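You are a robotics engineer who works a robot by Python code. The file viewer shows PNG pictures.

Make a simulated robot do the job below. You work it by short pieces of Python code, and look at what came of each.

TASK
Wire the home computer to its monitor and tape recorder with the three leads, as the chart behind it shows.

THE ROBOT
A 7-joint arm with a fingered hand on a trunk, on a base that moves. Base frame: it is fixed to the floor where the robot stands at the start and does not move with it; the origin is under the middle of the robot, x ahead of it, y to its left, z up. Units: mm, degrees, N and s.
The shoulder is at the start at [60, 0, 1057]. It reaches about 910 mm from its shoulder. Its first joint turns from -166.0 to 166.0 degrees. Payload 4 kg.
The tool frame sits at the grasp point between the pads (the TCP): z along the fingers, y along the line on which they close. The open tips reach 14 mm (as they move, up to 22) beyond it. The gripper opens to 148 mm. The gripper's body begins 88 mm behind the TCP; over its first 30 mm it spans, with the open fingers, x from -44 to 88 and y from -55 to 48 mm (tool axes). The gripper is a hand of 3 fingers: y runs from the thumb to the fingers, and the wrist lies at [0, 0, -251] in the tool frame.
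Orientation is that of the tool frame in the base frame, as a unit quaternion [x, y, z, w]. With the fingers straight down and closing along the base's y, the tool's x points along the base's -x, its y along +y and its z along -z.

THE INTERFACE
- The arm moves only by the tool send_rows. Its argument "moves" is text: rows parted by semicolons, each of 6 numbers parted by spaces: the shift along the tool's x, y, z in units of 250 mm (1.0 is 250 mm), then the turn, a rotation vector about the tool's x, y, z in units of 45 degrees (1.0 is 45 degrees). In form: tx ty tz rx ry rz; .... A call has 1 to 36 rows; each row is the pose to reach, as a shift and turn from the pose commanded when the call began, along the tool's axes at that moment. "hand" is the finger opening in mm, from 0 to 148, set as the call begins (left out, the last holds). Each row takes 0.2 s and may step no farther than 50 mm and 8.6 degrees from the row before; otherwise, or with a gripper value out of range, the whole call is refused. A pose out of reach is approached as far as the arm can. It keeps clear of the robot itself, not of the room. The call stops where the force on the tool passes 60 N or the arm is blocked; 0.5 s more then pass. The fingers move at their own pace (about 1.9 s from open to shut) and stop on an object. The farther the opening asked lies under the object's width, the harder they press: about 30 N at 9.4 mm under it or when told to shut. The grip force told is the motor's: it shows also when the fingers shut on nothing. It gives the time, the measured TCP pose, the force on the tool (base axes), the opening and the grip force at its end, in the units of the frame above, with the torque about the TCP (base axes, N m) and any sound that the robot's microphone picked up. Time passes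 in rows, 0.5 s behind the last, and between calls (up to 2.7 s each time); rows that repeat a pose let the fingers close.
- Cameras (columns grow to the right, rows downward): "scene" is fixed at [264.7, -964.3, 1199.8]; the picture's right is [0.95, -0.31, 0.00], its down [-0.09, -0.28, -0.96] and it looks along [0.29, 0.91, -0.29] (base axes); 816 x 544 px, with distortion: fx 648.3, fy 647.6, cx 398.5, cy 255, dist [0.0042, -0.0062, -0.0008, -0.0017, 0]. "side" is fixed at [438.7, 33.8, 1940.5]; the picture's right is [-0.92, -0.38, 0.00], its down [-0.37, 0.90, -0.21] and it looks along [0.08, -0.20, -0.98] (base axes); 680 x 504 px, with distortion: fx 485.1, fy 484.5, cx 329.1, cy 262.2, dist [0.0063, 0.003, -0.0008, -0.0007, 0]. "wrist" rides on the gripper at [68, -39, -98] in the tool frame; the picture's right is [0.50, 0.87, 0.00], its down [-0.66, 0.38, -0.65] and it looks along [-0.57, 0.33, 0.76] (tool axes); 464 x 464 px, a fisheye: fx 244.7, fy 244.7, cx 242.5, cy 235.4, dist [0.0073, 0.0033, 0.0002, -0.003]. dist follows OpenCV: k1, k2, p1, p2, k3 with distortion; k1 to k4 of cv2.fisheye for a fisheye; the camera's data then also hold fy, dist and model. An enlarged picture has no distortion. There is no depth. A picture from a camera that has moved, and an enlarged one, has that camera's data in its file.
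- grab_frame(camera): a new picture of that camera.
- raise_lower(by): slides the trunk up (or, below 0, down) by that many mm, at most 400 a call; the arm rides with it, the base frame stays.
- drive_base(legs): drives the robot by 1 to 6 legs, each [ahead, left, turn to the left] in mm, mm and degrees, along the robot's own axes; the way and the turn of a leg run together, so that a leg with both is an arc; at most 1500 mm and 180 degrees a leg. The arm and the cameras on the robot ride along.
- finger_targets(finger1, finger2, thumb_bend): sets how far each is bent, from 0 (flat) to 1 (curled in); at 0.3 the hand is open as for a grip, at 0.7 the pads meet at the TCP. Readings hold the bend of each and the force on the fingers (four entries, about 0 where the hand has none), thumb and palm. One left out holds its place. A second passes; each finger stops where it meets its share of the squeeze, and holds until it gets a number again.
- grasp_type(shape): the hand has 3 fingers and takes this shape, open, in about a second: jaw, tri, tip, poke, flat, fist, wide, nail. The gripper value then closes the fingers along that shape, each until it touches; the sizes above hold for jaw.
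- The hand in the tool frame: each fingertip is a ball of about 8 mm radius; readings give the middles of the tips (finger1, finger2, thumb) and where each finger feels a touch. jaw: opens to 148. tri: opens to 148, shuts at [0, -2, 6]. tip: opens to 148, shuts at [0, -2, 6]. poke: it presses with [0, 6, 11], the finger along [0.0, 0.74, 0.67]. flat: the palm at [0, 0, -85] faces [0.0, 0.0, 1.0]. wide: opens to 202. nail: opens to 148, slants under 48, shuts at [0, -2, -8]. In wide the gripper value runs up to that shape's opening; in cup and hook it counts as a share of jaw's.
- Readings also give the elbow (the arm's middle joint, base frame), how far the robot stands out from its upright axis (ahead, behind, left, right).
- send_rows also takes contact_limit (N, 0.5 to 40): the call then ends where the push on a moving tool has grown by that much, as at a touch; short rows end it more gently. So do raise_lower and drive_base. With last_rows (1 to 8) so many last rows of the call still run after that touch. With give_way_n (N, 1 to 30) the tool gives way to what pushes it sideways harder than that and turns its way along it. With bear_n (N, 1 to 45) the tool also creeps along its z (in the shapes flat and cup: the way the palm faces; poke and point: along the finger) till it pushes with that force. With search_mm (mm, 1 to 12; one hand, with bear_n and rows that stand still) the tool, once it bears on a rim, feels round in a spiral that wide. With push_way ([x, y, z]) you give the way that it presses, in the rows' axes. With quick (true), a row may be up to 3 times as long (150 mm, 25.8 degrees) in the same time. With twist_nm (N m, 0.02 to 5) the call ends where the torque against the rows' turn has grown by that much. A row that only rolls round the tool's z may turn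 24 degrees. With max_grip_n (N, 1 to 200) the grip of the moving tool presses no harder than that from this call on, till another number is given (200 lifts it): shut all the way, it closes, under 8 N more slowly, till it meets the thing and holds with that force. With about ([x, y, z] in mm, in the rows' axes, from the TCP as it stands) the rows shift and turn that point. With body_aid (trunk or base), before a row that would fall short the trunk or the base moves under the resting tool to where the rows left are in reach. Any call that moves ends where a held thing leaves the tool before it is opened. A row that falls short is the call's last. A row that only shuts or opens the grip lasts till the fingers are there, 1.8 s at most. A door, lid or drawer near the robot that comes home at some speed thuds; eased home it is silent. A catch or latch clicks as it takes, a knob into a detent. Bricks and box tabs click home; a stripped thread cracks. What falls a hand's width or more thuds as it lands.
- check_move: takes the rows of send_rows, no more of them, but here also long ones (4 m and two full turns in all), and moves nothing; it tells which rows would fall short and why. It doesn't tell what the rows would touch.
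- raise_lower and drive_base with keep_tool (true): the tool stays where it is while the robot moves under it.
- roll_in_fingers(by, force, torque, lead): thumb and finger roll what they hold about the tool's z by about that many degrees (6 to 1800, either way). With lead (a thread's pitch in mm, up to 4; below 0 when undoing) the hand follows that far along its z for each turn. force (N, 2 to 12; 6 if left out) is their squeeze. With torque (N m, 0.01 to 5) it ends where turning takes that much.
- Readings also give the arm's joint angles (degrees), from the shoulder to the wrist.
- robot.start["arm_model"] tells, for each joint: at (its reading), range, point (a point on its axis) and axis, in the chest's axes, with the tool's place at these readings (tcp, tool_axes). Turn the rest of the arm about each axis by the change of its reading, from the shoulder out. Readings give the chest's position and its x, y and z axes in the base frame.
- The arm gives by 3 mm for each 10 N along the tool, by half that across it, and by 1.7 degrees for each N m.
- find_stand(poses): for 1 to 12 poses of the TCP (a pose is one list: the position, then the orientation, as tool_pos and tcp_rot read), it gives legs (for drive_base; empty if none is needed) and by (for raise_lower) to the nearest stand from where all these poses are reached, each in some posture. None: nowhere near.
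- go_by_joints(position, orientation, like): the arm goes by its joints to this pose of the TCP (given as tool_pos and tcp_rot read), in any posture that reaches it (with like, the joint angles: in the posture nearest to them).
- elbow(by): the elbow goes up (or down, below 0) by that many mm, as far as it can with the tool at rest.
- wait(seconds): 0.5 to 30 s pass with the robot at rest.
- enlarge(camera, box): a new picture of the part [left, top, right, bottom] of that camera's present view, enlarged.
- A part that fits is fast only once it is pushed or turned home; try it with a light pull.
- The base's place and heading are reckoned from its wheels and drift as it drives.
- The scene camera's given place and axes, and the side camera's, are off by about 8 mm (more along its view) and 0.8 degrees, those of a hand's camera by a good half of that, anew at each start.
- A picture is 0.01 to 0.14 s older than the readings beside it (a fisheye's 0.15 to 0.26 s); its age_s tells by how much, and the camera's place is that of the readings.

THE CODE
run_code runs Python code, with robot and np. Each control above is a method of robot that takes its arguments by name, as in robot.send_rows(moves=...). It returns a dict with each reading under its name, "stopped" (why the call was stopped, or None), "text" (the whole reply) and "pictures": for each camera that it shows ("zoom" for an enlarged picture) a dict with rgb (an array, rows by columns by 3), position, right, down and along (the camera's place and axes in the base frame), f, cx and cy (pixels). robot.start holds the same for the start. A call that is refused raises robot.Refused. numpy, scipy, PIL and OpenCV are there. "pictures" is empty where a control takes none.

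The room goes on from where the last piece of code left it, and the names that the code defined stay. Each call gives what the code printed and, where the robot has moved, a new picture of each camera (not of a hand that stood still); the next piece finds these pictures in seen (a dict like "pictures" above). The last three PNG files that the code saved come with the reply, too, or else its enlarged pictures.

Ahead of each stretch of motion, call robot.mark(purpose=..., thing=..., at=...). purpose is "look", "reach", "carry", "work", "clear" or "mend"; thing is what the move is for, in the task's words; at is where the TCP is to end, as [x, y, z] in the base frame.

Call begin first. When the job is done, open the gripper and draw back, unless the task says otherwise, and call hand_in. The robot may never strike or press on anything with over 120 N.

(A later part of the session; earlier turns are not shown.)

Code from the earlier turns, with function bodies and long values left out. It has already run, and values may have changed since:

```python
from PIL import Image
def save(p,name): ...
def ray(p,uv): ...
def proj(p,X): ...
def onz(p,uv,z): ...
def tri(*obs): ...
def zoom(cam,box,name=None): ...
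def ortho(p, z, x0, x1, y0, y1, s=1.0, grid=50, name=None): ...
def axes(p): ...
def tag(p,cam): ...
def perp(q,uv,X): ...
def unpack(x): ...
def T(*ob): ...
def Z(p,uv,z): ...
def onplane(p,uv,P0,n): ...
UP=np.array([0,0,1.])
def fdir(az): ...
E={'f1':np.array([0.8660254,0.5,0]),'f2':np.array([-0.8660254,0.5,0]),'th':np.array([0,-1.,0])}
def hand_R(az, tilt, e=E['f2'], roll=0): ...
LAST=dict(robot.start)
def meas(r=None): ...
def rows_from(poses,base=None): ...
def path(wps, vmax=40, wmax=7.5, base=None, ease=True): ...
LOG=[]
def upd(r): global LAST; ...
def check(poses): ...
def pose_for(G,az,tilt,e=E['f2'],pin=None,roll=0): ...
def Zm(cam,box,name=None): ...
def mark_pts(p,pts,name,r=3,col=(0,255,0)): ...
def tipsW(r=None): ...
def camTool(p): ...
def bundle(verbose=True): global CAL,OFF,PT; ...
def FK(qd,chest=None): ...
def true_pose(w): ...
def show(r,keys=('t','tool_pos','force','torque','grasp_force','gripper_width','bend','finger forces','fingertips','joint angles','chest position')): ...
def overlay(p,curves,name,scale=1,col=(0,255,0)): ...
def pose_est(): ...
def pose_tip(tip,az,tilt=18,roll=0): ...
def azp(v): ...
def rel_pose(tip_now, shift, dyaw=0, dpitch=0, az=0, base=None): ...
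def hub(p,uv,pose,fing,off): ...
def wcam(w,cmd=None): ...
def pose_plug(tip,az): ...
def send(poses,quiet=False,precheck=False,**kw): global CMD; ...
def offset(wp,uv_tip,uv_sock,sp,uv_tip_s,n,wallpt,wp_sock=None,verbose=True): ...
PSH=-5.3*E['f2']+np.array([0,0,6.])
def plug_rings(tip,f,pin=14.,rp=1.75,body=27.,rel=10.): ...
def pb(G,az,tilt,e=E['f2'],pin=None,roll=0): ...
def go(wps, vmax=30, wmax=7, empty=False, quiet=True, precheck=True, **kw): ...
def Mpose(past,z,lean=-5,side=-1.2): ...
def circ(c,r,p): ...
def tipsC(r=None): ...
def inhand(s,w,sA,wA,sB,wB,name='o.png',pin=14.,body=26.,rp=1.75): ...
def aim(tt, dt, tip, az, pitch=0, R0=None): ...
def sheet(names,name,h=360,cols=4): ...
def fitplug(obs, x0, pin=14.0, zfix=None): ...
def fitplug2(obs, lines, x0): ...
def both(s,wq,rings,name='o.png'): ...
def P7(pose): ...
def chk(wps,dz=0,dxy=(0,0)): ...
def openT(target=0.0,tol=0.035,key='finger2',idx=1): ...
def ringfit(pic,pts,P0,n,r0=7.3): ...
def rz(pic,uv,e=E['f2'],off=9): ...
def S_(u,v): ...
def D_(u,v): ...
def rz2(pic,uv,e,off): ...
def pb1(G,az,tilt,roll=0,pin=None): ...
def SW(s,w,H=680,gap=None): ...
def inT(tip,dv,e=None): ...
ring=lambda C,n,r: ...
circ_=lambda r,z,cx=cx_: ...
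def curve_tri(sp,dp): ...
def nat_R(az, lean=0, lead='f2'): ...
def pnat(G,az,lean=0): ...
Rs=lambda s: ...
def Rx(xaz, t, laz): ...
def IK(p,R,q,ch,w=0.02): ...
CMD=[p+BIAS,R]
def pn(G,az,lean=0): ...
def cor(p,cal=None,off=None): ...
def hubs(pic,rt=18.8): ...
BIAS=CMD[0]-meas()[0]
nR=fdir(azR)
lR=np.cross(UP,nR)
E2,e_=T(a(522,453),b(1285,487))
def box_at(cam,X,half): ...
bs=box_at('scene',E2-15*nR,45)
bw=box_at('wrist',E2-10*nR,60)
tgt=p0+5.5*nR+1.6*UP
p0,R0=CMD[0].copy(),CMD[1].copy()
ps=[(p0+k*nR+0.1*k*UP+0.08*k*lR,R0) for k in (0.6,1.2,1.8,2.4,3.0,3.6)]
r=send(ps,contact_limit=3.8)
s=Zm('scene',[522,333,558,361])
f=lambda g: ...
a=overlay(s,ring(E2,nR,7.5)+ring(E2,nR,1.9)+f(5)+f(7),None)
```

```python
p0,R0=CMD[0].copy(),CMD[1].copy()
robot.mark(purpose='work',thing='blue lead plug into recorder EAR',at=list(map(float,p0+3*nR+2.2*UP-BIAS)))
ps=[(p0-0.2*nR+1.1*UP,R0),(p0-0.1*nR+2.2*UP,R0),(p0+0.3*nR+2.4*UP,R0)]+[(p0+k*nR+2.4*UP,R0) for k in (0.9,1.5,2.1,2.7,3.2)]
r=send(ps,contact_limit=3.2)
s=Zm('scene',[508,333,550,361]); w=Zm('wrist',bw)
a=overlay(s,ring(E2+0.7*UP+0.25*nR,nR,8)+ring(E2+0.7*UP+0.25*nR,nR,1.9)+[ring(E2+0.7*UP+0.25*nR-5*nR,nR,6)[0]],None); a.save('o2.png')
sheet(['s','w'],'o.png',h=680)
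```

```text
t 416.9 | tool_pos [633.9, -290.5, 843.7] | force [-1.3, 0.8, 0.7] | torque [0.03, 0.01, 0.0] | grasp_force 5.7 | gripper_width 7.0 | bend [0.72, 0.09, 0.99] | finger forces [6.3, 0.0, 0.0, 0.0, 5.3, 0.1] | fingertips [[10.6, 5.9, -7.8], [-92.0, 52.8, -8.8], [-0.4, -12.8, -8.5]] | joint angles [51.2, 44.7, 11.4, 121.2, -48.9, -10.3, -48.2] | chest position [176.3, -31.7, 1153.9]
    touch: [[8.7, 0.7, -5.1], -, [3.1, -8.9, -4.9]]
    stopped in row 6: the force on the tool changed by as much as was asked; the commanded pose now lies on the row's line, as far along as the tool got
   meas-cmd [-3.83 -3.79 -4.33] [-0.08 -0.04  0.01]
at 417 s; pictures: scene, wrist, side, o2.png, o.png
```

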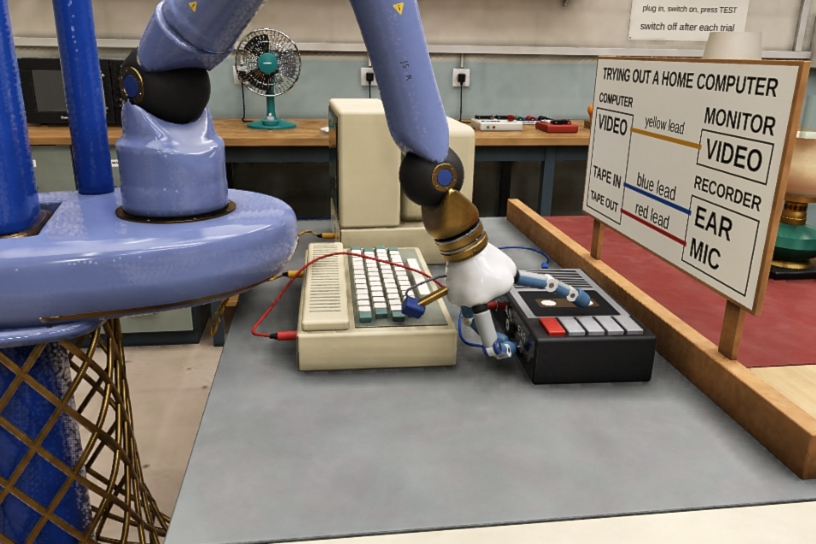

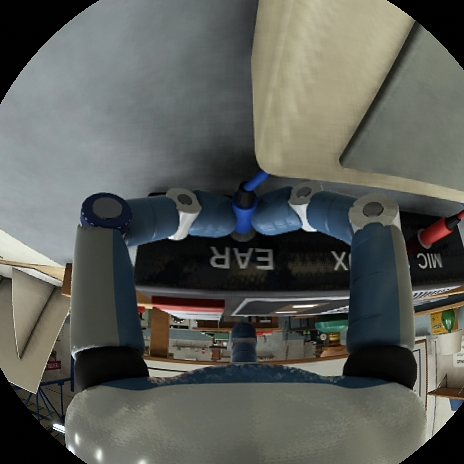

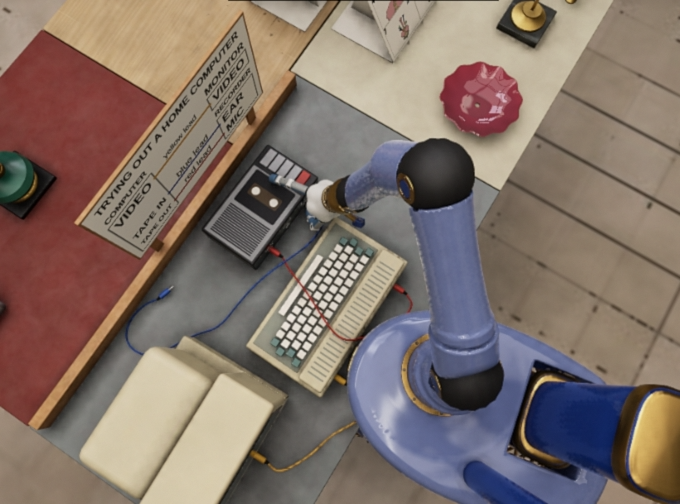

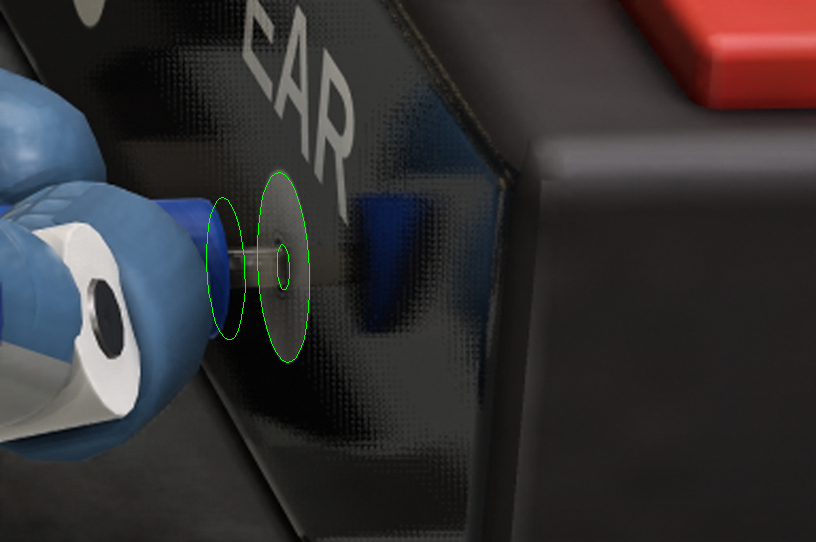

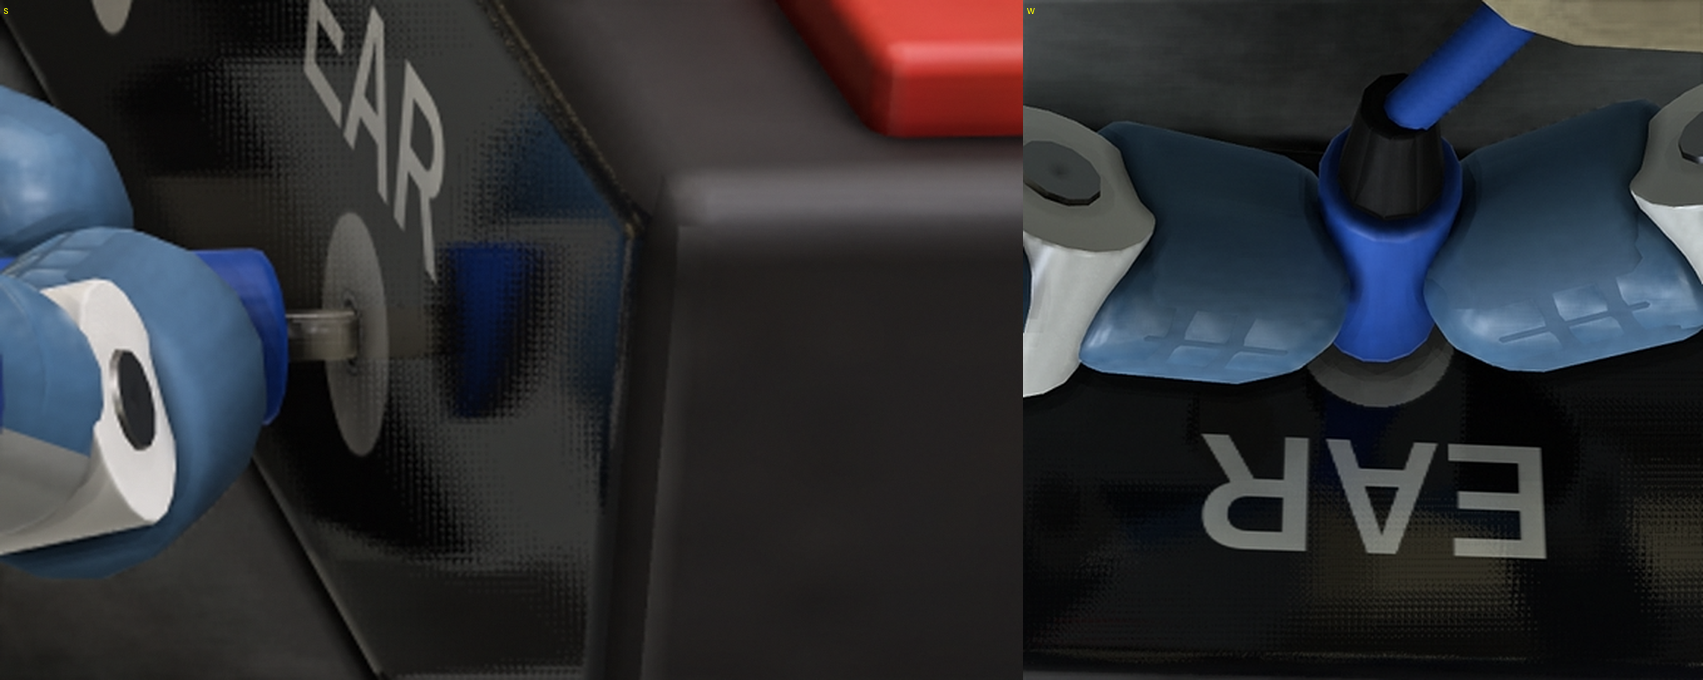

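```python
w=Zm('wrist',[170,160,320,310])
Ec=E2+0.7*UP+0.25*nR
cur=ring(Ec,nR,8)+plug_rings(Ec+7.7*nR,nR)[1:]+[np.array([Ec-60*nR,Ec])]
for z in (820.5,Ec[2]+11,Ec[2]+21,882): cur.append(np.array([[*(Ec+k*lR)[:2],z] for k in np.linspace(-40,60,11)]))
overlay(w,cur,'o.png',scale=1.8)
dT=Zm('side',[215,130,335,280]); 
cur=[np.array([[*(Ec+k*lR)[:2],882] for k in np.linspace(-40,190,11)]),np.array([[*(Ec+k*lR)[:2],821] for k in np.linspace(-40,190,11)])]
overlay(dT,cur,'o2.png',scale=1.6)
```

```text
at 417 s; pictures: o.png, o2.png
```

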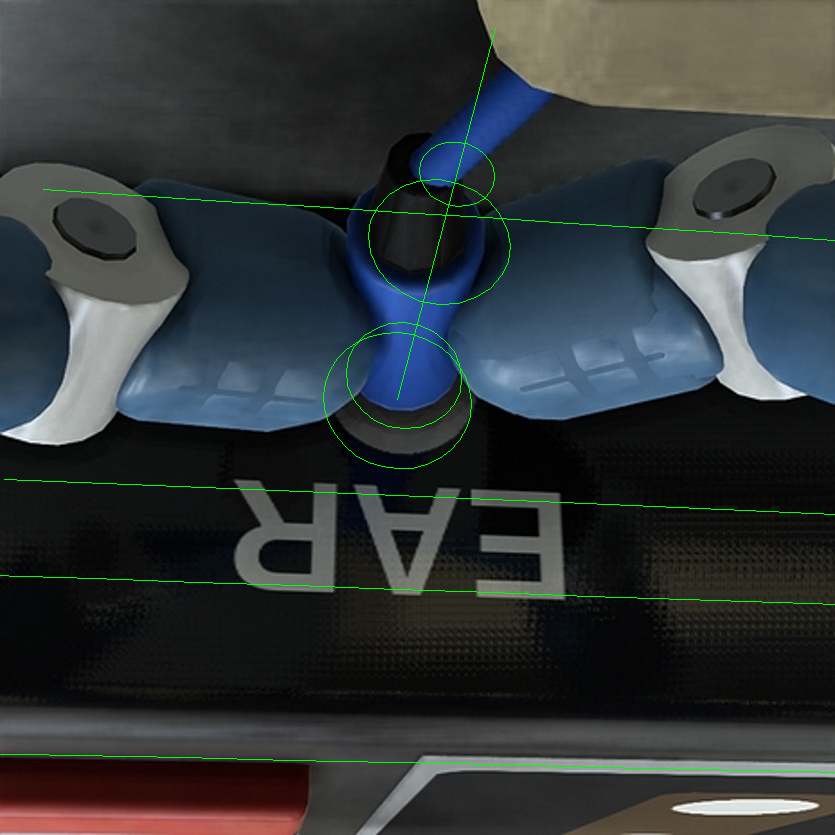

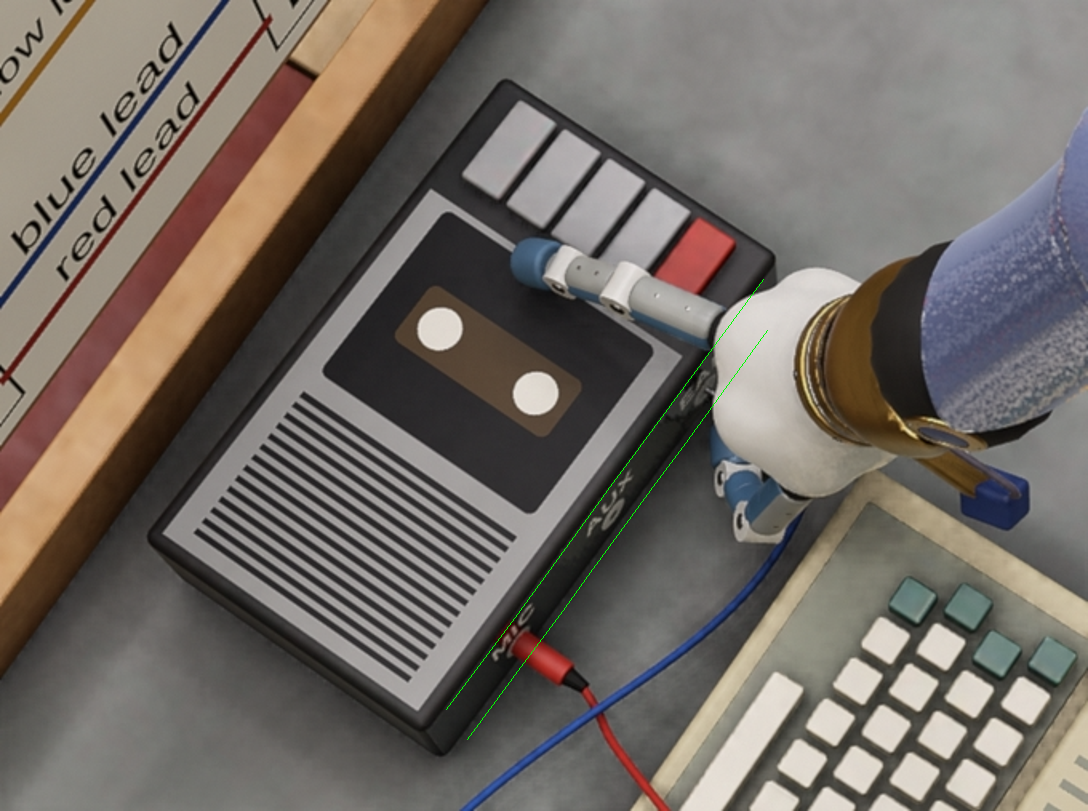

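```python
p0,R0=CMD[0].copy(),CMD[1].copy()
robot.mark(purpose='work',thing='blue lead plug into recorder EAR',at=list(map(float,p0+2.5*nR+2.4*lR-BIAS)))
ps=[(p0-0.2*nR+1.2*lR,R0),(p0-0.1*nR+2.3*lR,R0),(p0+0.3*nR+2.5*lR,R0)]+[(p0+k*nR+2.5*lR,R0) for k in (0.9,1.5,2.1,2.7,3.2)]
r=send(ps,contact_limit=3.2)
s=Zm('scene',[508,333,550,361]); w=Zm('wrist',[170,160,320,310])
a=overlay(s,ring(Ec,nR,8)+ring(Ec,nR,1.9)+[ring(Ec-5*nR,nR,6)[0]],None); a.save('o2.png')
cur=ring(Ec,nR,8)+plug_rings(Ec+9*nR,nR)[1:]+[np.array([Ec-60*nR,Ec])]
overlay(w,cur,'o.png',scale=1.8)
```

```text
t 418.7 | tool_pos [636.0, -287.0, 843.3] | force [-0.5, -0.5, -0.1] | torque [-0.05, 0.0, 0.05] | grasp_force 5.7 | gripper_width 7.0 | bend [0.73, 0.09, 0.99] | finger forces [5.5, 0.0, 0.0, 0.0, 6.3, 0.0] | fingertips [[10.6, 5.9, -7.8], [-92.0, 52.8, -8.8], [-0.4, -12.8, -8.5]] | joint angles [50.4, 44.6, 10.9, 121.4, -48.4, -10.6, -48.2] | chest position [176.2, -31.8, 1153.9]
    touch: [[9.3, -0.1, -4.7], -, [3.8, -9.2, -5.0]]
    stopped in row 6: the force on the tool changed by as much as was asked; the commanded pose now lies on the row's line, as far along as the tool got
   meas-cmd [-3.54 -2.45 -4.73] [-0.08 -0.04  0.01]
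at 419 s; pictures: scene, wrist, side, o2.png, o.png
```

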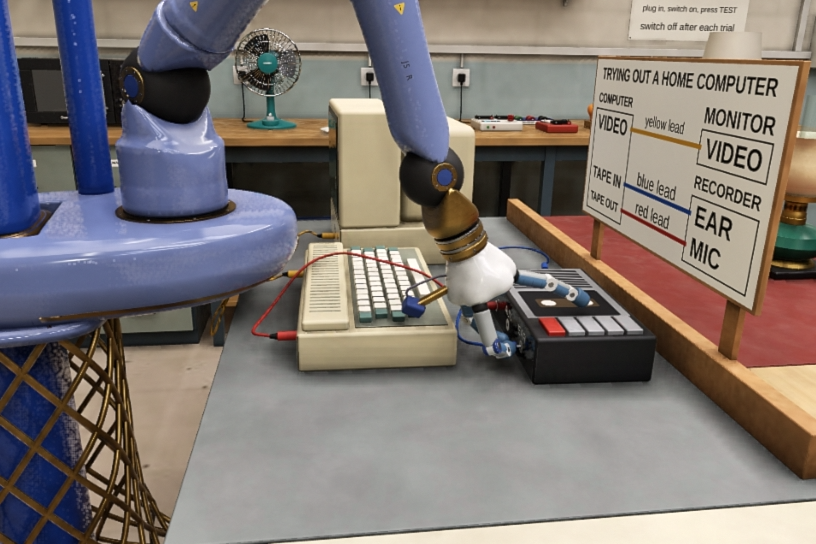

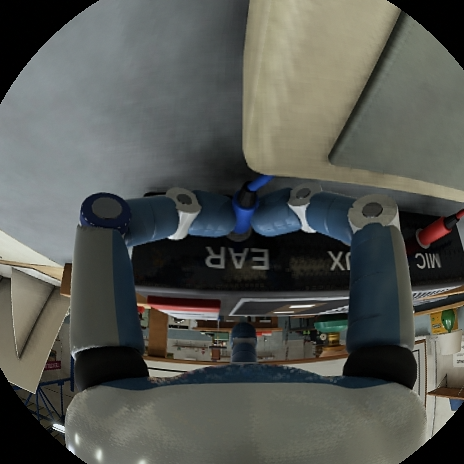

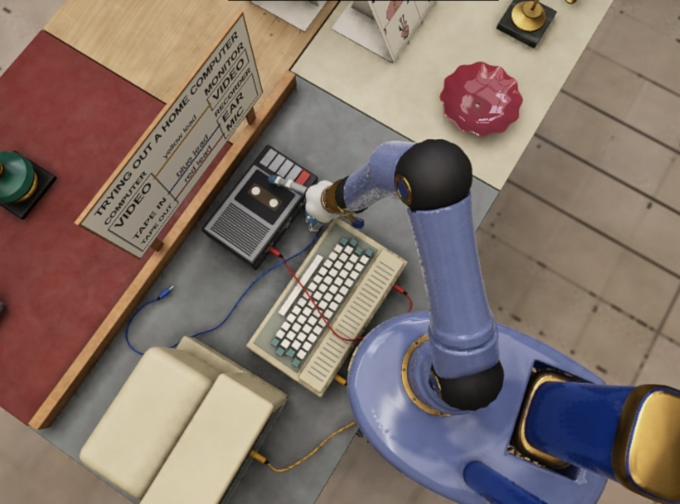

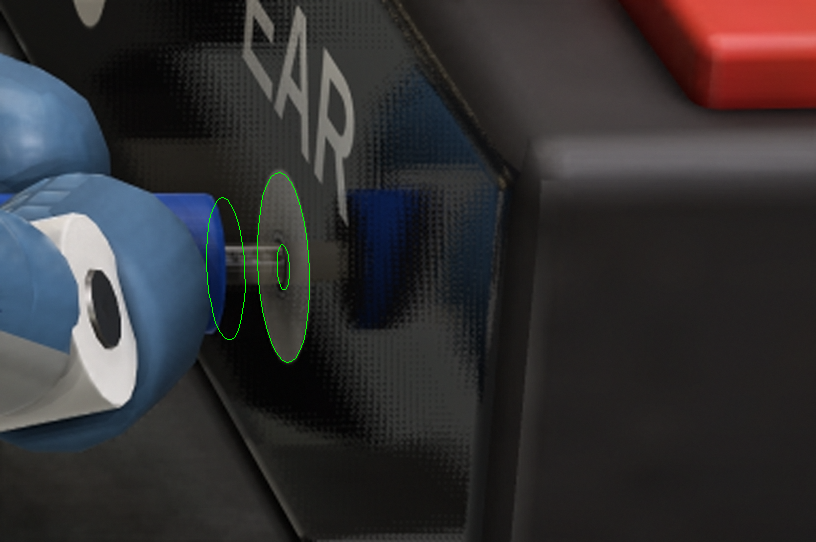

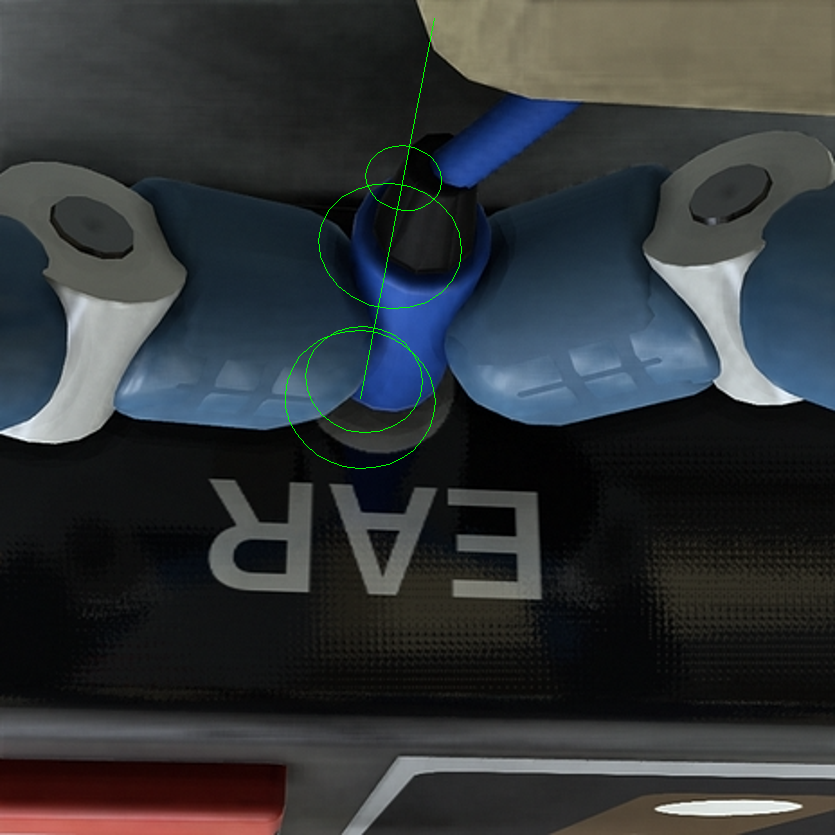

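```python
idx=[i for i,l in enumerate(LOG) if 'snap' in l.get('text','')]; print(idx,len(LOG))
def line(i):
    l=LOG[i]; p,R=meas(l); tw=np.array(l['fingertips'])@R.T+p
    z=R[:,2]; e=R@E['f2']
    print(i,l['t'],'p',p,'az %.1f tilt %.1f'%(np.degrees(np.arctan2(e[1],e[0])),np.degrees(np.arcsin(e[2]))),'F',l['force'],'b',l['bend'],'ff',l['finger forces'],'tips',np.round(tw,1).tolist(),l.get('shape'),(l.get('stopped') or '')[:30], 'SNAP' if 'snap' in l['text'] else '')
for k in idx[:2]:
    print('----')
    for i in range(k-14,k+9): line(i)
```

```text
.9] az -0.9 tilt 22.7 F [0.2, 0.4, 0.4] b [0.7, 0.01, 0.58] ff [0.0, 0.1, 0.1, 0.0, 0.0, 0.0] tips [[361.9, -170.6, 843.6], [467.4, -186.4, 899.1], [357.7, -208.2, 832.5]] fingers  
55 89.8 p [ 369.9 -184.3  842.9] az -1.0 tilt 22.9 F [0.0, 0.0, -0.2] b [0.66, 0.01, 0.63] ff [0.1, 0.1, 0.1, 0.1, 0.0, 0.0] tips [[362.4, -169.5, 837.1], [467.2, -186.7, 899.4], [361.6, -203.9, 832.7]] fingers  
56 91.6 p [ 338.6 -183.4  851.1] az -10.4 tilt 20.8 F [0.1, -0.3, 0.2] b [0.62, 0.01, 0.63] ff [0.0, 0.1, 0.1, 0.0, 0.0, 0.0] tips [[333.2, -162.6, 841.4], [436.2, -201.9, 904.1], [326.8, -201.4, 841.2]] fingers  
57 92.3 p [ 341.  -183.1  852.5] az -10.3 tilt 20.8 F [-0.8, 0.6, -0.3] b [0.62, 0.01, 0.63] ff [0.1, 0.0, 0.1, 0.0, 0.0, 0.0] tips [[335.6, -162.4, 842.8], [438.6, -201.5, 905.5], [329.2, -201.1, 842.7]] fingers  
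58 93.5 p [ 338.5 -184.2  850.5] az -10.4 tilt 20.7 F [-4.3, -1.3, -0.5] b [0.66, 0.01, 0.7] ff [6.8, 0.0, 0.0, 0.0, 9.7, 0.0] tips [[338.7, -171.2, 841.0], [436.2, -202.7, 903.3], [337.1, -189.8, 843.7]] fingers  
59 95.9 p [ 344.5 -184.1  851.7] az -10.5 tilt 20.6 F [-9.2, -0.3, 0.6] b [0.67, 0.01, 0.7] ff [7.6, 0.0, 0.0, 0.0, 12.0, 0.0] tips [[344.0, -172.6, 841.9], [442.2, -202.8, 904.3], [341.7, -191.3, 845.2]] fingers  SNAP
60 97.6 p [ 343.8 -185.1  853. ] az -10.4 tilt 20.8 F [3.3, -2.7, -0.2] b [0.67, 0.01, 0.7] ff [7.5, 0.1, 0.0, 0.0, 8.9, 0.1] tips [[346.5, -173.2, 844.6], [441.4, -203.6, 906.0], [342.5, -189.9, 846.2]] fingers  
61 98.7 p [ 343.1 -184.1  853.1] az -10.4 tilt 20.8 F [-0.6, 0.2, 0.4] b [0.62, 0.01, 0.62] ff [0.1, 0.0, 0.1, 0.0, 0.0, 0.0] tips [[338.4, -164.1, 843.6], [440.7, -202.6, 906.1], [332.2, -201.0, 843.1]] fingers  
62 100.4 p [ 355.9 -186.9  937.1] az -10.4 tilt 20.8 F [-0.2, -0.3, -0.4] b [0.62, 0.01, 0.62] ff [0.0, 0.0, 0.0, 0.1, 0.0, 0.0] tips [[351.4, -164.7, 927.0], [453.5, -205.4, 990.1], [345.0, -203.8, 927.1]] fingers  
63 102.0 p [ 495.6 -298.7  937.2] az -10.4 tilt 20.7 F [-0.3, 0.3, 0.1] b [0.62, 0.01, 0.62] ff [0.0, 0.0, 0.0, 0.0, 0.0, 0.0] tips [[491.1, -276.5, 927.1], [593.3, -317.2, 990.0], [484.7, -315.6, 927.2]] fingers  
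64 104.5 p [ 629.5 -141.3  903.6] az -11.0 tilt 10.2 F [0.1, 0.9, 0.3] b [0.62, 0.01, 0.62] ff [0.0, 0.0, 0.0, 0.1, 0.0, 0.1] tips [[623.6, -118.8, 895.1], [734.8, -162.3, 937.4], [616.7, -157.8, 895.3]] fingers  
65 105.9 p [ 638.7 -143.2  875.8] az -11.0 tilt 10.4 F [0.4, -0.5, 0.7] b [0.62, 0.01, 0.62] ff [0.0, 0.0, 0.0, 0.0, 0.1, 0.1] tips [[632.9, -120.7, 867.3], [743.9, -164.2, 910.0], [625.9, -159.7, 867.4]] fingers  
66 108.8 p [ 670.1 -147.5  874.6] az -10.8 tilt 10.0 F [-1.1, -0.1, 0.4] b [0.61, 0.01, 0.62] ff [0.6, 0.0, 0.0, 0.0, 0.5, 0.0] tips [[663.4, -124.2, 864.9], [775.6, -168.1, 908.0], [656.2, -164.9, 867.1]] fingers  
67 109.5 p [ 667.5 -146.   875.3] az -10.8 tilt 10.0 F [0.1, 0.0, 1.0] b [0.63, 0.01, 0.63] ff [0.3, 0.0, 0.1, 0.0, 0.1, 0.1] tips [[661.3, -125.9, 867.5], [773.0, -166.6, 908.7], [653.6, -163.4, 867.8]] fingers stopped in row 2: the held thi 
----
120 201.2 p [ 659.2 -158.6  843. ] az -4.7 tilt 26.7 F [-1.8, 1.2, 0.4] b [0.72, 0.0, 0.99] ff [7.7, 0.1, 0.1, 0.1, 6.6, 0.1] tips [[650.9, -146.1, 848.0], [755.0, -165.8, 906.8], [649.7, -168.2, 848.2]] fingers  
121 202.5 p [ 659.3 -158.5  842.8] az -4.7 tilt 26.6 F [-0.7, 0.7, 0.4] b [0.7, 0.0, 0.58] ff [0.4, 0.0, 0.0, 0.1, 0.0, 0.0] tips [[651.8, -143.4, 843.3], [753.1, -165.9, 905.8], [645.6, -181.8, 833.2]] fingers  
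122 203.8 p [ 659.4 -158.6  842.8] az -4.7 tilt 26.6 F [0.6, -0.3, 1.2] b [0.67, 0.0, 0.63] ff [0.0, 0.1, 0.1, 0.0, 0.0, 0.0] tips [[653.3, -143.7, 838.2], [753.2, -166.0, 905.8], [650.5, -178.1, 832.5]] fingers  
123 206.2 p [ 634.3 -154.2  851.8] az -9.5 tilt 18.5 F [-0.4, -0.3, -1.0] b [0.62, 0.0, 0.63] ff [0.0, 0.0, 0.0, 0.1, 0.0, 0.1] tips [[629.7, -133.0, 842.4], [735.0, -170.6, 901.0], [622.5, -172.7, 842.7]] fingers  
124 207.5 p [ 631.8 -155.   849.4] az -9.9 tilt 18.2 F [-5.0, -1.9, 0.1] b [0.66, 0.0, 0.71] ff [7.7, 0.0, 0.0, 0.0, 10.9, 0.1] tips [[633.6, -142.2, 839.6], [732.6, -172.1, 898.0], [629.5, -157.9, 844.0]] fingers  
125 208.6 p [ 632.7 -154.7  853.2] az -9.6 tilt 19.0 F [-3.7, -0.8, 3.2] b [0.66, 0.16, 0.7] ff [8.3, 5.4, 0.0, 0.0, 12.5, 0.0] tips [[632.3, -141.6, 843.1], [724.5, -169.8, 887.8], [629.9, -159.8, 847.6]] fingers  
126 211.7 p [ 640.1 -153.7  850.7] az -9.6 tilt 26.6 F [-5.6, 3.2, 1.3] b [0.66, 0.24, 0.7] ff [8.0, 3.3, 0.1, 0.0, 6.3, 0.0] tips [[639.9, -142.8, 839.2], [718.4, -168.7, 887.2], [637.8, -160.6, 844.0]] fingers  
127 212.4 p [ 638.2 -154.   848.6] az -11.3 tilt 26.3 F [-5.2, 0.7, 4.1] b [0.66, 0.23, 0.71] ff [7.9, 5.3, 0.0, 0.1, 10.3, 0.1] tips [[640.2, -141.6, 837.7], [718.4, -169.8, 887.8], [637.0, -158.3, 843.1]] fingers  
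128 213.6 p [ 639.3 -153.6  848.7] az -11.3 tilt 26.3 F [-4.0, 2.3, 3.1] b [0.67, 0.24, 0.7] ff [7.7, 3.6, 0.0, 0.0, 6.9, 0.0] tips [[642.3, -143.4, 837.9], [719.0, -169.6, 887.4], [636.6, -159.9, 842.8]] fingers  
129 214.1 p [ 639.5 -153.6  848.7] az -11.3 tilt 26.2 F [-3.9, 0.8, 3.2] b [0.67, 0.24, 0.7] ff [7.2, 3.4, 0.0, 0.1, 6.4, 0.0] tips [[641.2, -142.6, 838.4], [718.6, -168.6, 887.1], [636.5, -160.1, 841.5]] fingers  
130 215.4 p [ 640.6 -152.9  850.2] az -11.4 tilt 26.6 F [-0.2, 0.4, 3.6] b [0.64, 0.24, 0.63] ff [0.0, 3.8, 0.1, 0.0, 0.0, 0.0] tips [[641.2, -136.7, 839.0], [719.1, -168.8, 888.2], [630.9, -169.8, 840.2]] fingers  
131 218.6 p [ 642.9 -153.1  851.2] az -11.4 tilt 23.0 F [2.6, 0.4, 6.8] b [0.63, 0.2, 0.63] ff [0.0, 7.0, 0.0, 0.0, 0.0, 0.1] tips [[638.9, -134.5, 841.2], [726.6, -169.7, 886.7], [632.6, -169.9, 841.6]] fingers  
132 220.0 p [ 641.6 -151.3  853.9] az -11.8 tilt 21.4 F [2.0, -1.1, 10.4] b [0.63, 0.2, 0.63] ff [0.0, 9.2, 0.0, 0.1, 0.0, 0.0] tips [[637.5, -132.6, 844.1], [727.3, -170.2, 887.4], [630.9, -168.0, 844.5]] fingers  
133 221.1 p [ 639.1 -149.8  854.3] az -11.8 tilt 21.1 F [-1.4, -0.2, 8.7] b [0.68, 0.19, 0.7] ff [12.9, 8.7, 0.0, 0.1, 11.5, 0.0] tips [[640.7, -139.3, 846.2], [724.3, -169.1, 888.0], [636.6, -156.4, 847.9]] fingers  
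134 222.8 p [ 647.3 -151.2  853.1] az -11.6 tilt 25.1 F [-3.9, 1.2, 8.1] b [0.68, 0.24, 0.7] ff [5.3, 5.9, 0.1, 0.1, 5.9, 0.2] tips [[646.2, -141.4, 844.7], [727.5, -169.6, 887.3], [643.5, -161.1, 842.4]] fingers  SNAP
135 225.0 p [ 644.  -149.5  856.5] az -11.9 tilt 29.2 F [0.5, -0.2, 4.3] b [0.7, 0.31, 0.69] ff [5.0, 2.3, 0.1, 0.0, 3.7, 0.0] tips [[644.6, -142.9, 849.6], [715.4, -167.1, 887.9], [642.5, -156.1, 850.4]] fingers stopped in row 6: the held thi 
136 226.1 p [ 644.5 -149.3  854.9] az -11.7 tilt 28.9 F [0.0, 0.0, -0.5] b [0.63, 0.22, 0.63] ff [0.0, 0.0, 0.0, 0.1, 0.0, 0.1] tips [[642.0, -128.8, 845.3], [723.2, -166.8, 898.7], [634.8, -166.5, 845.0]] fingers  
137 228.2 p [ 650.3 -210.4  978.9] az -16.8 tilt 23.9 F [0.1, 0.2, -0.2] b [0.63, 0.22, 0.63] ff [0.0, 0.0, 0.1, 0.0, 0.0, 0.0] tips [[648.8, -189.5, 970.0], [730.6, -234.9, 1013.6], [638.3, -226.4, 969.5]] fingers  
138 229.1 p [ 650.3 -210.3  978.7] az -16.7 tilt 23.8 F [0.0, 0.2, -0.7] b [0.34, 0.3, 0.35] ff [0.1, 0.0, 0.0, 0.1, 0.1, 0.0] tips [[639.7, -139.7, 957.6], [725.4, -233.6, 1006.2], [600.7, -263.8, 956.5]] nail  
139 232.4 p [ 629.4 -464.2  876.3] az -19.8 tilt 23.5 F [0.7, -0.7, -0.1] b [0.69, 0.69, 0.57] ff [0.0, 0.1, 0.0, 0.0, 0.0, 0.0] tips [[623.6, -443.8, 880.0], [643.9, -469.0, 891.9], [611.8, -476.7, 879.0]] nail  
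140 233.7 p [ 629.5 -464.   876.4] az -19.8 tilt 23.5 F [0.7, 0.5, -0.4] b [0.69, 0.56, 0.57] ff [0.0, 0.1, 0.1, 0.0, 0.0, 0.0] tips [[623.7, -443.6, 880.1], [660.2, -474.5, 892.8], [611.9, -476.5, 879.1]] fingers  
141 235.6 p [ 631.6 -466.2  843. ] az -19.8 tilt 23.5 F [0.3, -0.9, 0.4] b [0.69, 0.35, 0.56] ff [0.0, 0.0, 0.0, 0.1, 0.0, 0.0] tips [[625.8, -445.8, 846.7], [694.9, -488.1, 874.3], [614.0, -478.7, 845.7]] fingers  
142 238.2 p [ 651.8 -470.8  826.7] az -19.8 tilt 23.4 F [-0.3, -0.1, -0.8] b [0.69, 0.24, 0.54] ff [0.0, 0.0, 0.0, 0.1, 0.0, 0.0] tips [[644.9, -449.7, 829.2], [728.1, -498.3, 865.8], [634.2, -483.3, 829.4]] fingers
at 419 s; pictures: none, as the robot has not moved
```

```python
BIAS=np.array([3.64,2.95,4.46])
B3=np.array([nR,lR,UP])
pm=CMD[0]-BIAS; R=CMD[1]; ft=np.array(LAST['fingertips']); mid=pm+R@((ft[0]+ft[2])/2)
print('pinch rel socket',B3@(mid-Ec), 'e az/tilt',azp(R@E['f2']))
dat=np.array([[l['bend'][1],*(l['fingertips'][1])] for l in LOG if l.get('shape')=='fingers' and l['bend'][1]<0.34])
rr=np.hypot(dat[:,1],dat[:,2])
for b in (0.0,0.09,0.16,0.2,0.24,0.26,0.3):
    m=np.abs(dat[:,0]-b)<0.011
    print(b,m.sum(),np.round(np.median(rr[m]),1) if m.sum() else None,np.round(np.median(dat[m,3]),1) if m.sum() else None)
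for k in idx[2:3]:
    for i in range(k-9,k+5): line(i)
print(idx)
```

```text
pinch rel socket [-20.39   1.67   4.23] e az/tilt (np.float64(-5.75), np.float64(26.48))
0.0 33 111.7 -14.2
0.09 22 106.1 -8.8
0.16 3 99.2 -4.9
0.2 7 93.6 -3.9
0.24 8 89.1 1.2
0.26 5 85.6 3.6
0.3 5 83.9 0.1
167 279.2 p [409.5  55.9 841.5] az -5.9 tilt 23.0 F [-1.0, 1.3, 0.1] b [0.72, 0.03, 0.99] ff [5.8, 0.0, 0.0, 0.1, 5.3, 0.0] tips [[401.7, 67.1, 846.4], [507.7, 45.6, 897.0], [399.1, 45.9, 848.1]] fingers  
168 280.5 p [409.6  56.1 841.3] az -5.9 tilt 22.9 F [-0.7, 1.2, -0.6] b [0.71, 0.03, 0.57] ff [0.6, 0.0, 0.0, 0.0, 0.0, 0.0] tips [[401.4, 69.7, 843.6], [507.9, 45.8, 896.6], [396.5, 35.7, 833.8]] fingers  
169 281.8 p [409.6  56.  841.3] az -5.9 tilt 22.9 F [-0.5, -0.6, -0.4] b [0.69, 0.03, 0.62] ff [0.2, 0.1, 0.0, 0.0, 0.0, 0.0] tips [[403.2, 69.3, 839.4], [507.9, 45.7, 896.6], [399.9, 38.8, 831.5]] fingers  
170 283.5 p [395.2  58.4 853.9] az -11.1 tilt 24.8 F [0.2, -0.4, -0.3] b [0.62, 0.03, 0.62] ff [0.0, 0.0, 0.0, 0.0, 0.0, 0.1] tips [[392.0, 78.8, 844.2], [490.2, 39.5, 912.6], [384.3, 42.1, 843.8]] fingers  
171 284.9 p [399.   55.2 856.5] az -11.0 tilt 31.0 F [0.9, 0.6, 0.3] b [0.62, 0.03, 0.62] ff [0.1, 0.0, 0.0, 0.1, 0.0, 0.1] tips [[396.9, 75.3, 846.0], [487.3, 37.8, 925.3], [389.2, 38.7, 845.7]] fingers  
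172 285.7 p [399.   55.  856.5] az -11.0 tilt 31.1 F [-0.2, -0.5, -0.1] b [0.62, 0.27, 0.62] ff [0.0, 0.0, 0.1, 0.0, 0.1, 0.0] tips [[396.9, 75.1, 846.0], [473.0, 40.8, 896.5], [388.3, 37.2, 845.0]] fingers  
173 288.4 p [392.2  58.  851.9] az -11.3 tilt 26.8 F [5.4, -3.2, 9.7] b [0.62, 0.22, 0.62] ff [0.1, 10.2, 0.1, 0.1, 0.0, 0.1] tips [[389.4, 78.3, 841.9], [472.6, 41.2, 890.7], [380.6, 40.4, 841.0]] fingers  
174 289.5 p [389.1  59.4 852.4] az -11.3 tilt 26.5 F [-1.1, -0.5, 10.2] b [0.64, 0.22, 0.71] ff [11.6, 10.3, 0.0, 0.0, 10.9, 0.0] tips [[391.3, 74.4, 842.1], [471.0, 43.4, 891.1], [388.0, 54.6, 847.5]] fingers  
175 290.9 p [388.9  55.4 850.9] az -8.8 tilt 26.8 F [1.3, -1.8, 11.7] b [0.64, 0.22, 0.7] ff [10.3, 10.8, 0.0, 0.1, 9.7, 0.0] tips [[389.5, 71.0, 839.4], [470.0, 41.9, 890.3], [388.8, 53.6, 849.8]] fingers  
176 292.6 p [396.1  51.6 849. ] az -7.8 tilt 31.3 F [-6.5, -0.3, 8.7] b [0.63, 0.26, 0.71] ff [10.9, 8.1, 0.1, 0.0, 13.6, 0.0] tips [[394.9, 66.9, 835.9], [471.2, 41.1, 890.8], [396.3, 52.1, 850.0]] fingers  SNAP
177 293.2 p [395.1  51.5 852.1] az -7.7 tilt 30.5 F [-4.0, -3.5, 6.8] b [0.63, 0.27, 0.71] ff [10.7, 7.9, 0.0, 0.0, 14.6, 0.0] tips [[393.8, 66.8, 839.0], [470.3, 41.5, 892.0], [395.3, 52.0, 853.1]] fingers  
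178 294.4 p [396.3  55.4 847.9] az -7.5 tilt 29.2 F [-4.6, 2.5, 0.0] b [0.68, 0.09, 0.69] ff [5.5, 0.1, 0.0, 0.1, 3.2, 0.0] tips [[393.7, 63.9, 837.7], [484.0, 43.9, 907.0], [393.4, 47.3, 840.0]] fingers  
179 296.6 p [393.3  57.6 847.1] az -7.9 tilt 26.9 F [0.4, 0.5, -0.5] b [0.71, 0.09, 0.7] ff [5.6, 0.0, 0.1, 0.0, 0.1, 0.0] tips [[392.4, 61.0, 840.0], [482.6, 43.9, 901.5], [390.2, 47.6, 838.2]] fingers stopped in row 5: the held thi 
180 297.5 p [394.1  57.3 848. ] az -7.9 tilt 26.8 F [0.2, 0.2, 0.4] b [0.62, 0.09, 0.62] ff [0.1, 0.1, 0.1, 0.1, 0.0, 0.0] tips [[388.4, 76.7, 837.3], [485.0, 45.0, 903.5], [384.9, 38.9, 837.1]] fingers  
[59, 134, 176, 213]
at 419 s; pictures: none, as the robot has not moved
```

```python
w=Zm('wrist',[170,250,320,400]); dT=Zm('side',[250,140,320,210])
Ea=Ec+1.5*lR
def L(l,z,a=-5,b=115): return np.array([[*(Ea+l*lR+k*nR)[:2],z] for k in np.linspace(a,b,13)])
cur=[L(0,882),L(-8,889),L(8,882)]
a=overlay(w,cur,None,scale=1.6); b=overlay(dT,cur,None,scale=a.height/dT['rgb'].shape[0])
im=Image.new('RGB',(a.width+b.width,a.height)); im.paste(a,(0,0)); im.paste(b,(a.width,0)); im.save('o.png'); print(im.size,a.size)
```

```text
(1737, 742) (742, 742)
at 419 s; pictures: o.png
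```

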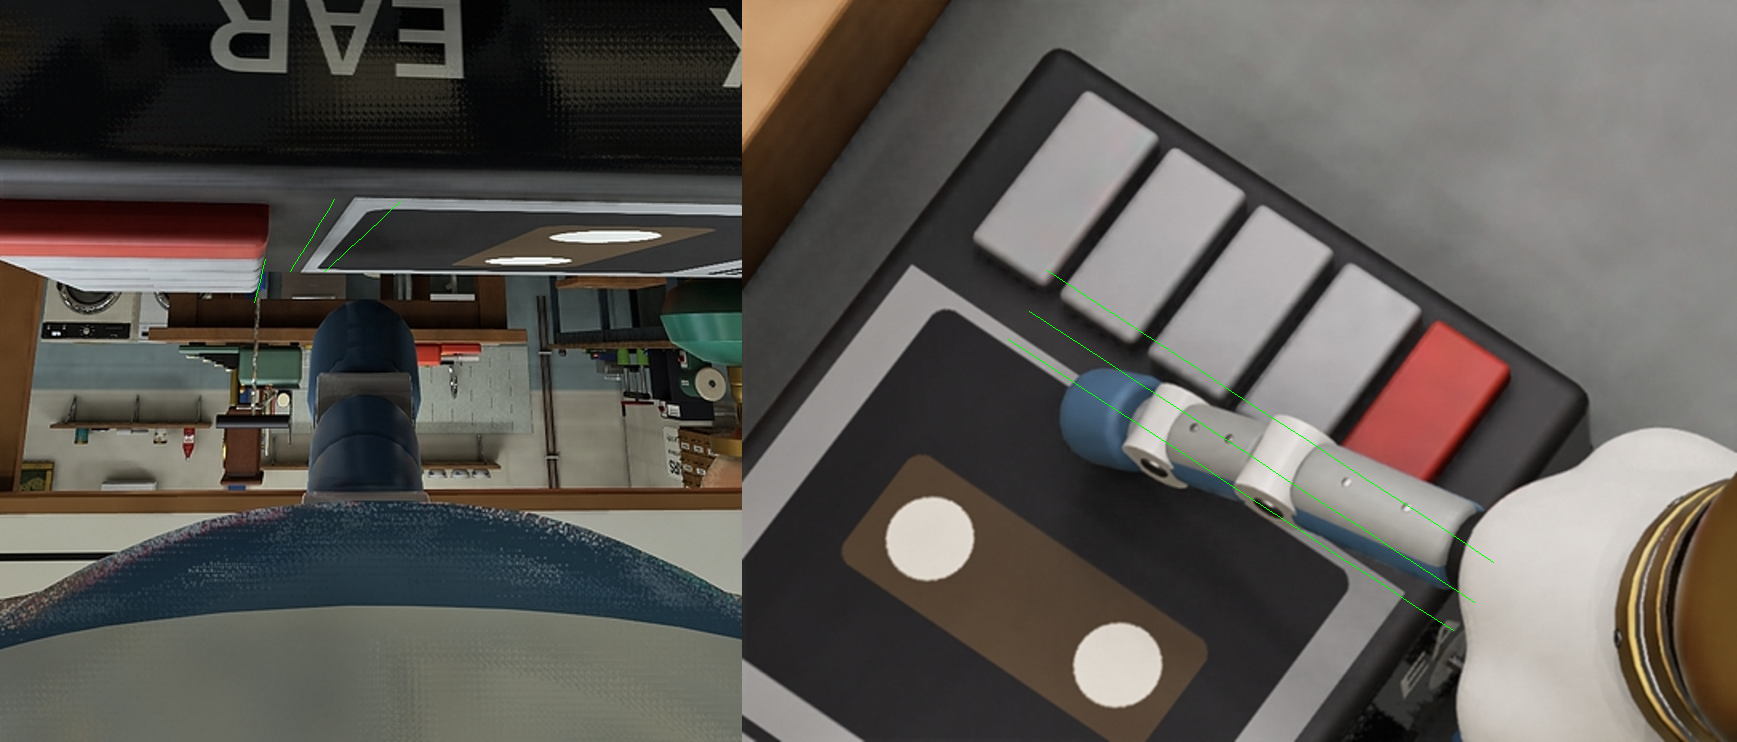

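```python
Gr=Ea-36.6*nR; azH=-6.5
A=pb(Gr+10*nR+6*UP,azH,26.7,pin=PSH)
robot.mark(purpose='reach',thing='blue lead plug in recorder EAR (grip behind its body to press it home)',at=list(map(float,A[0]-BIAS)))
r=upd(robot.finger_targets(finger1=0.62,thumb_bend=0.62)); line(len(LOG)-1)
r=upd(robot.finger_targets(finger1=0.62,thumb_bend=0.62)); line(len(LOG)-1)
print(np.round((tipsW()-Ea)@B3.T,1))
s=Zm('scene',bs); w=Zm('wrist',[170,160,320,310]); sheet(['s','w'],'o.png',h=680)
```

```text
250 419.9 p [ 636.5 -287.3  844.4] az -5.7 tilt 26.5 F [-0.6, 1.0, 0.0] b [0.71, 0.09, 0.59] ff [0.2, 0.0, 0.1, 0.1, 0.1, 0.1] tips [[628.6, -274.5, 846.8], [727.0, -296.5, 899.7], [625.1, -308.0, 835.6]] fingers  
251 421.3 p [ 636.5 -287.2  844.2] az -5.7 tilt 26.5 F [0.0, 0.3, -0.8] b [0.67, 0.09, 0.62] ff [0.0, 0.0, 0.0, 0.0, 0.0, 0.0] tips [[631.3, -271.4, 839.4], [727.0, -296.4, 899.5], [626.6, -306.4, 834.6]] fingers  
[[-19.3  16.4  -4.5]
 [ 79.5  12.3  55.6]
 [-16.5 -18.9  -9.3]]
at 421 s; pictures: scene, wrist, side, o.png
```

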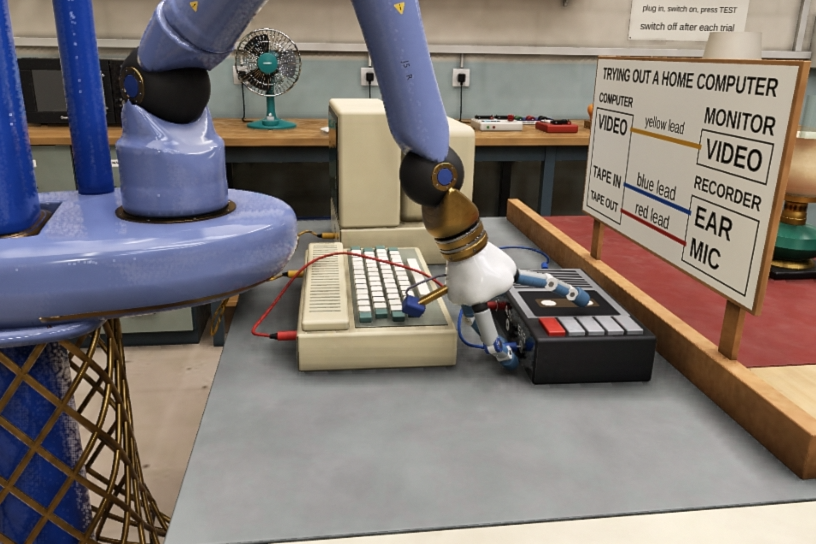

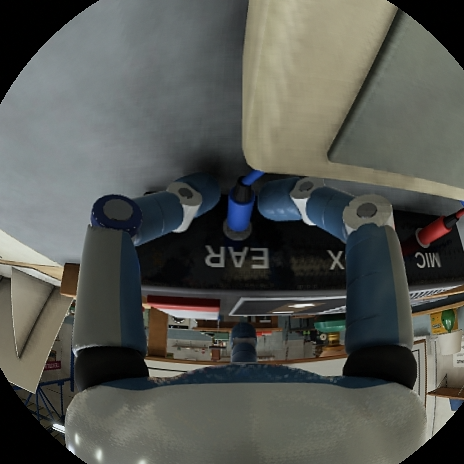

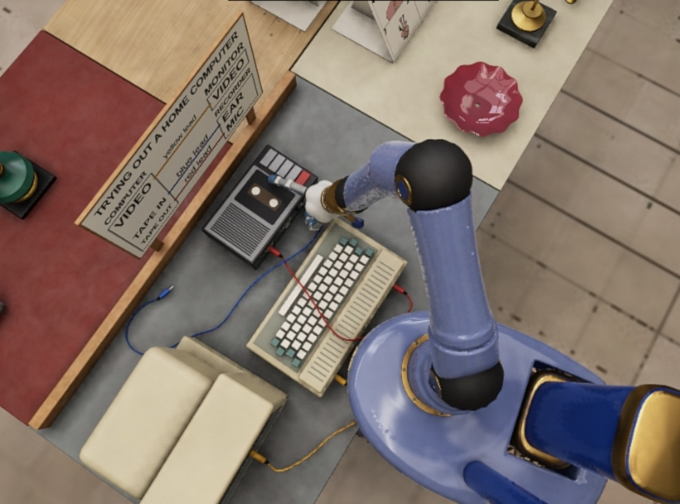

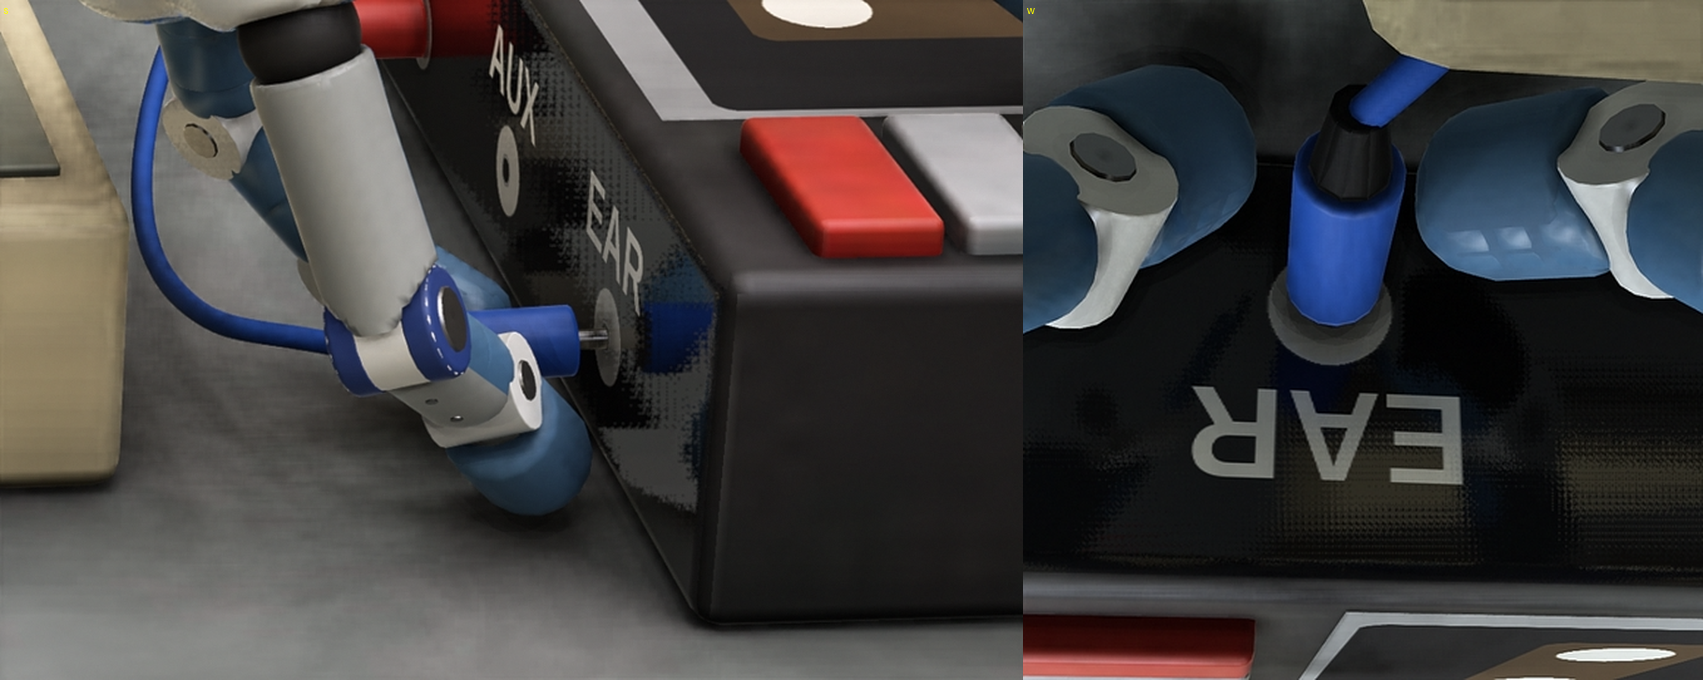

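```python
r=go([A],vmax=8,wmax=3,empty=True); line(len(LOG)-1)
r=upd(robot.finger_targets(finger2=0.26)); line(len(LOG)-1)
print(np.round((tipsW()-Ea)@B3.T,1))
s=Zm('scene',[450,270,610,400]); w=Zm('wrist',[150,160,350,360]); sheet(['s','w'],'o.png',h=680)
```

```text
252 422.9 p [ 620.9 -285.5  856.5] az -6.4 tilt 26.6 F [-0.2, 0.8, 0.8] b [0.62, 0.09, 0.62] ff [0.0, 0.1, 0.0, 0.0, 0.1, 0.1] tips [[615.8, -264.7, 846.4], [711.2, -295.9, 911.8], [610.8, -304.6, 846.8]] fingers  
253 424.1 p [ 620.8 -285.6  856.5] az -6.4 tilt 26.6 F [-1.0, -0.1, -1.0] b [0.62, 0.19, 0.62] ff [0.1, 0.0, 0.0, 0.1, 0.0, 0.1] tips [[615.7, -264.8, 846.4], [704.3, -295.9, 900.3], [610.7, -304.7, 846.8]] fingers  
[[-35.9  19.5   2.5]
 [ 57.3   8.   56.4]
 [-32.4 -20.5   2.9]]
at 424 s; pictures: scene, wrist, side, o.png
```

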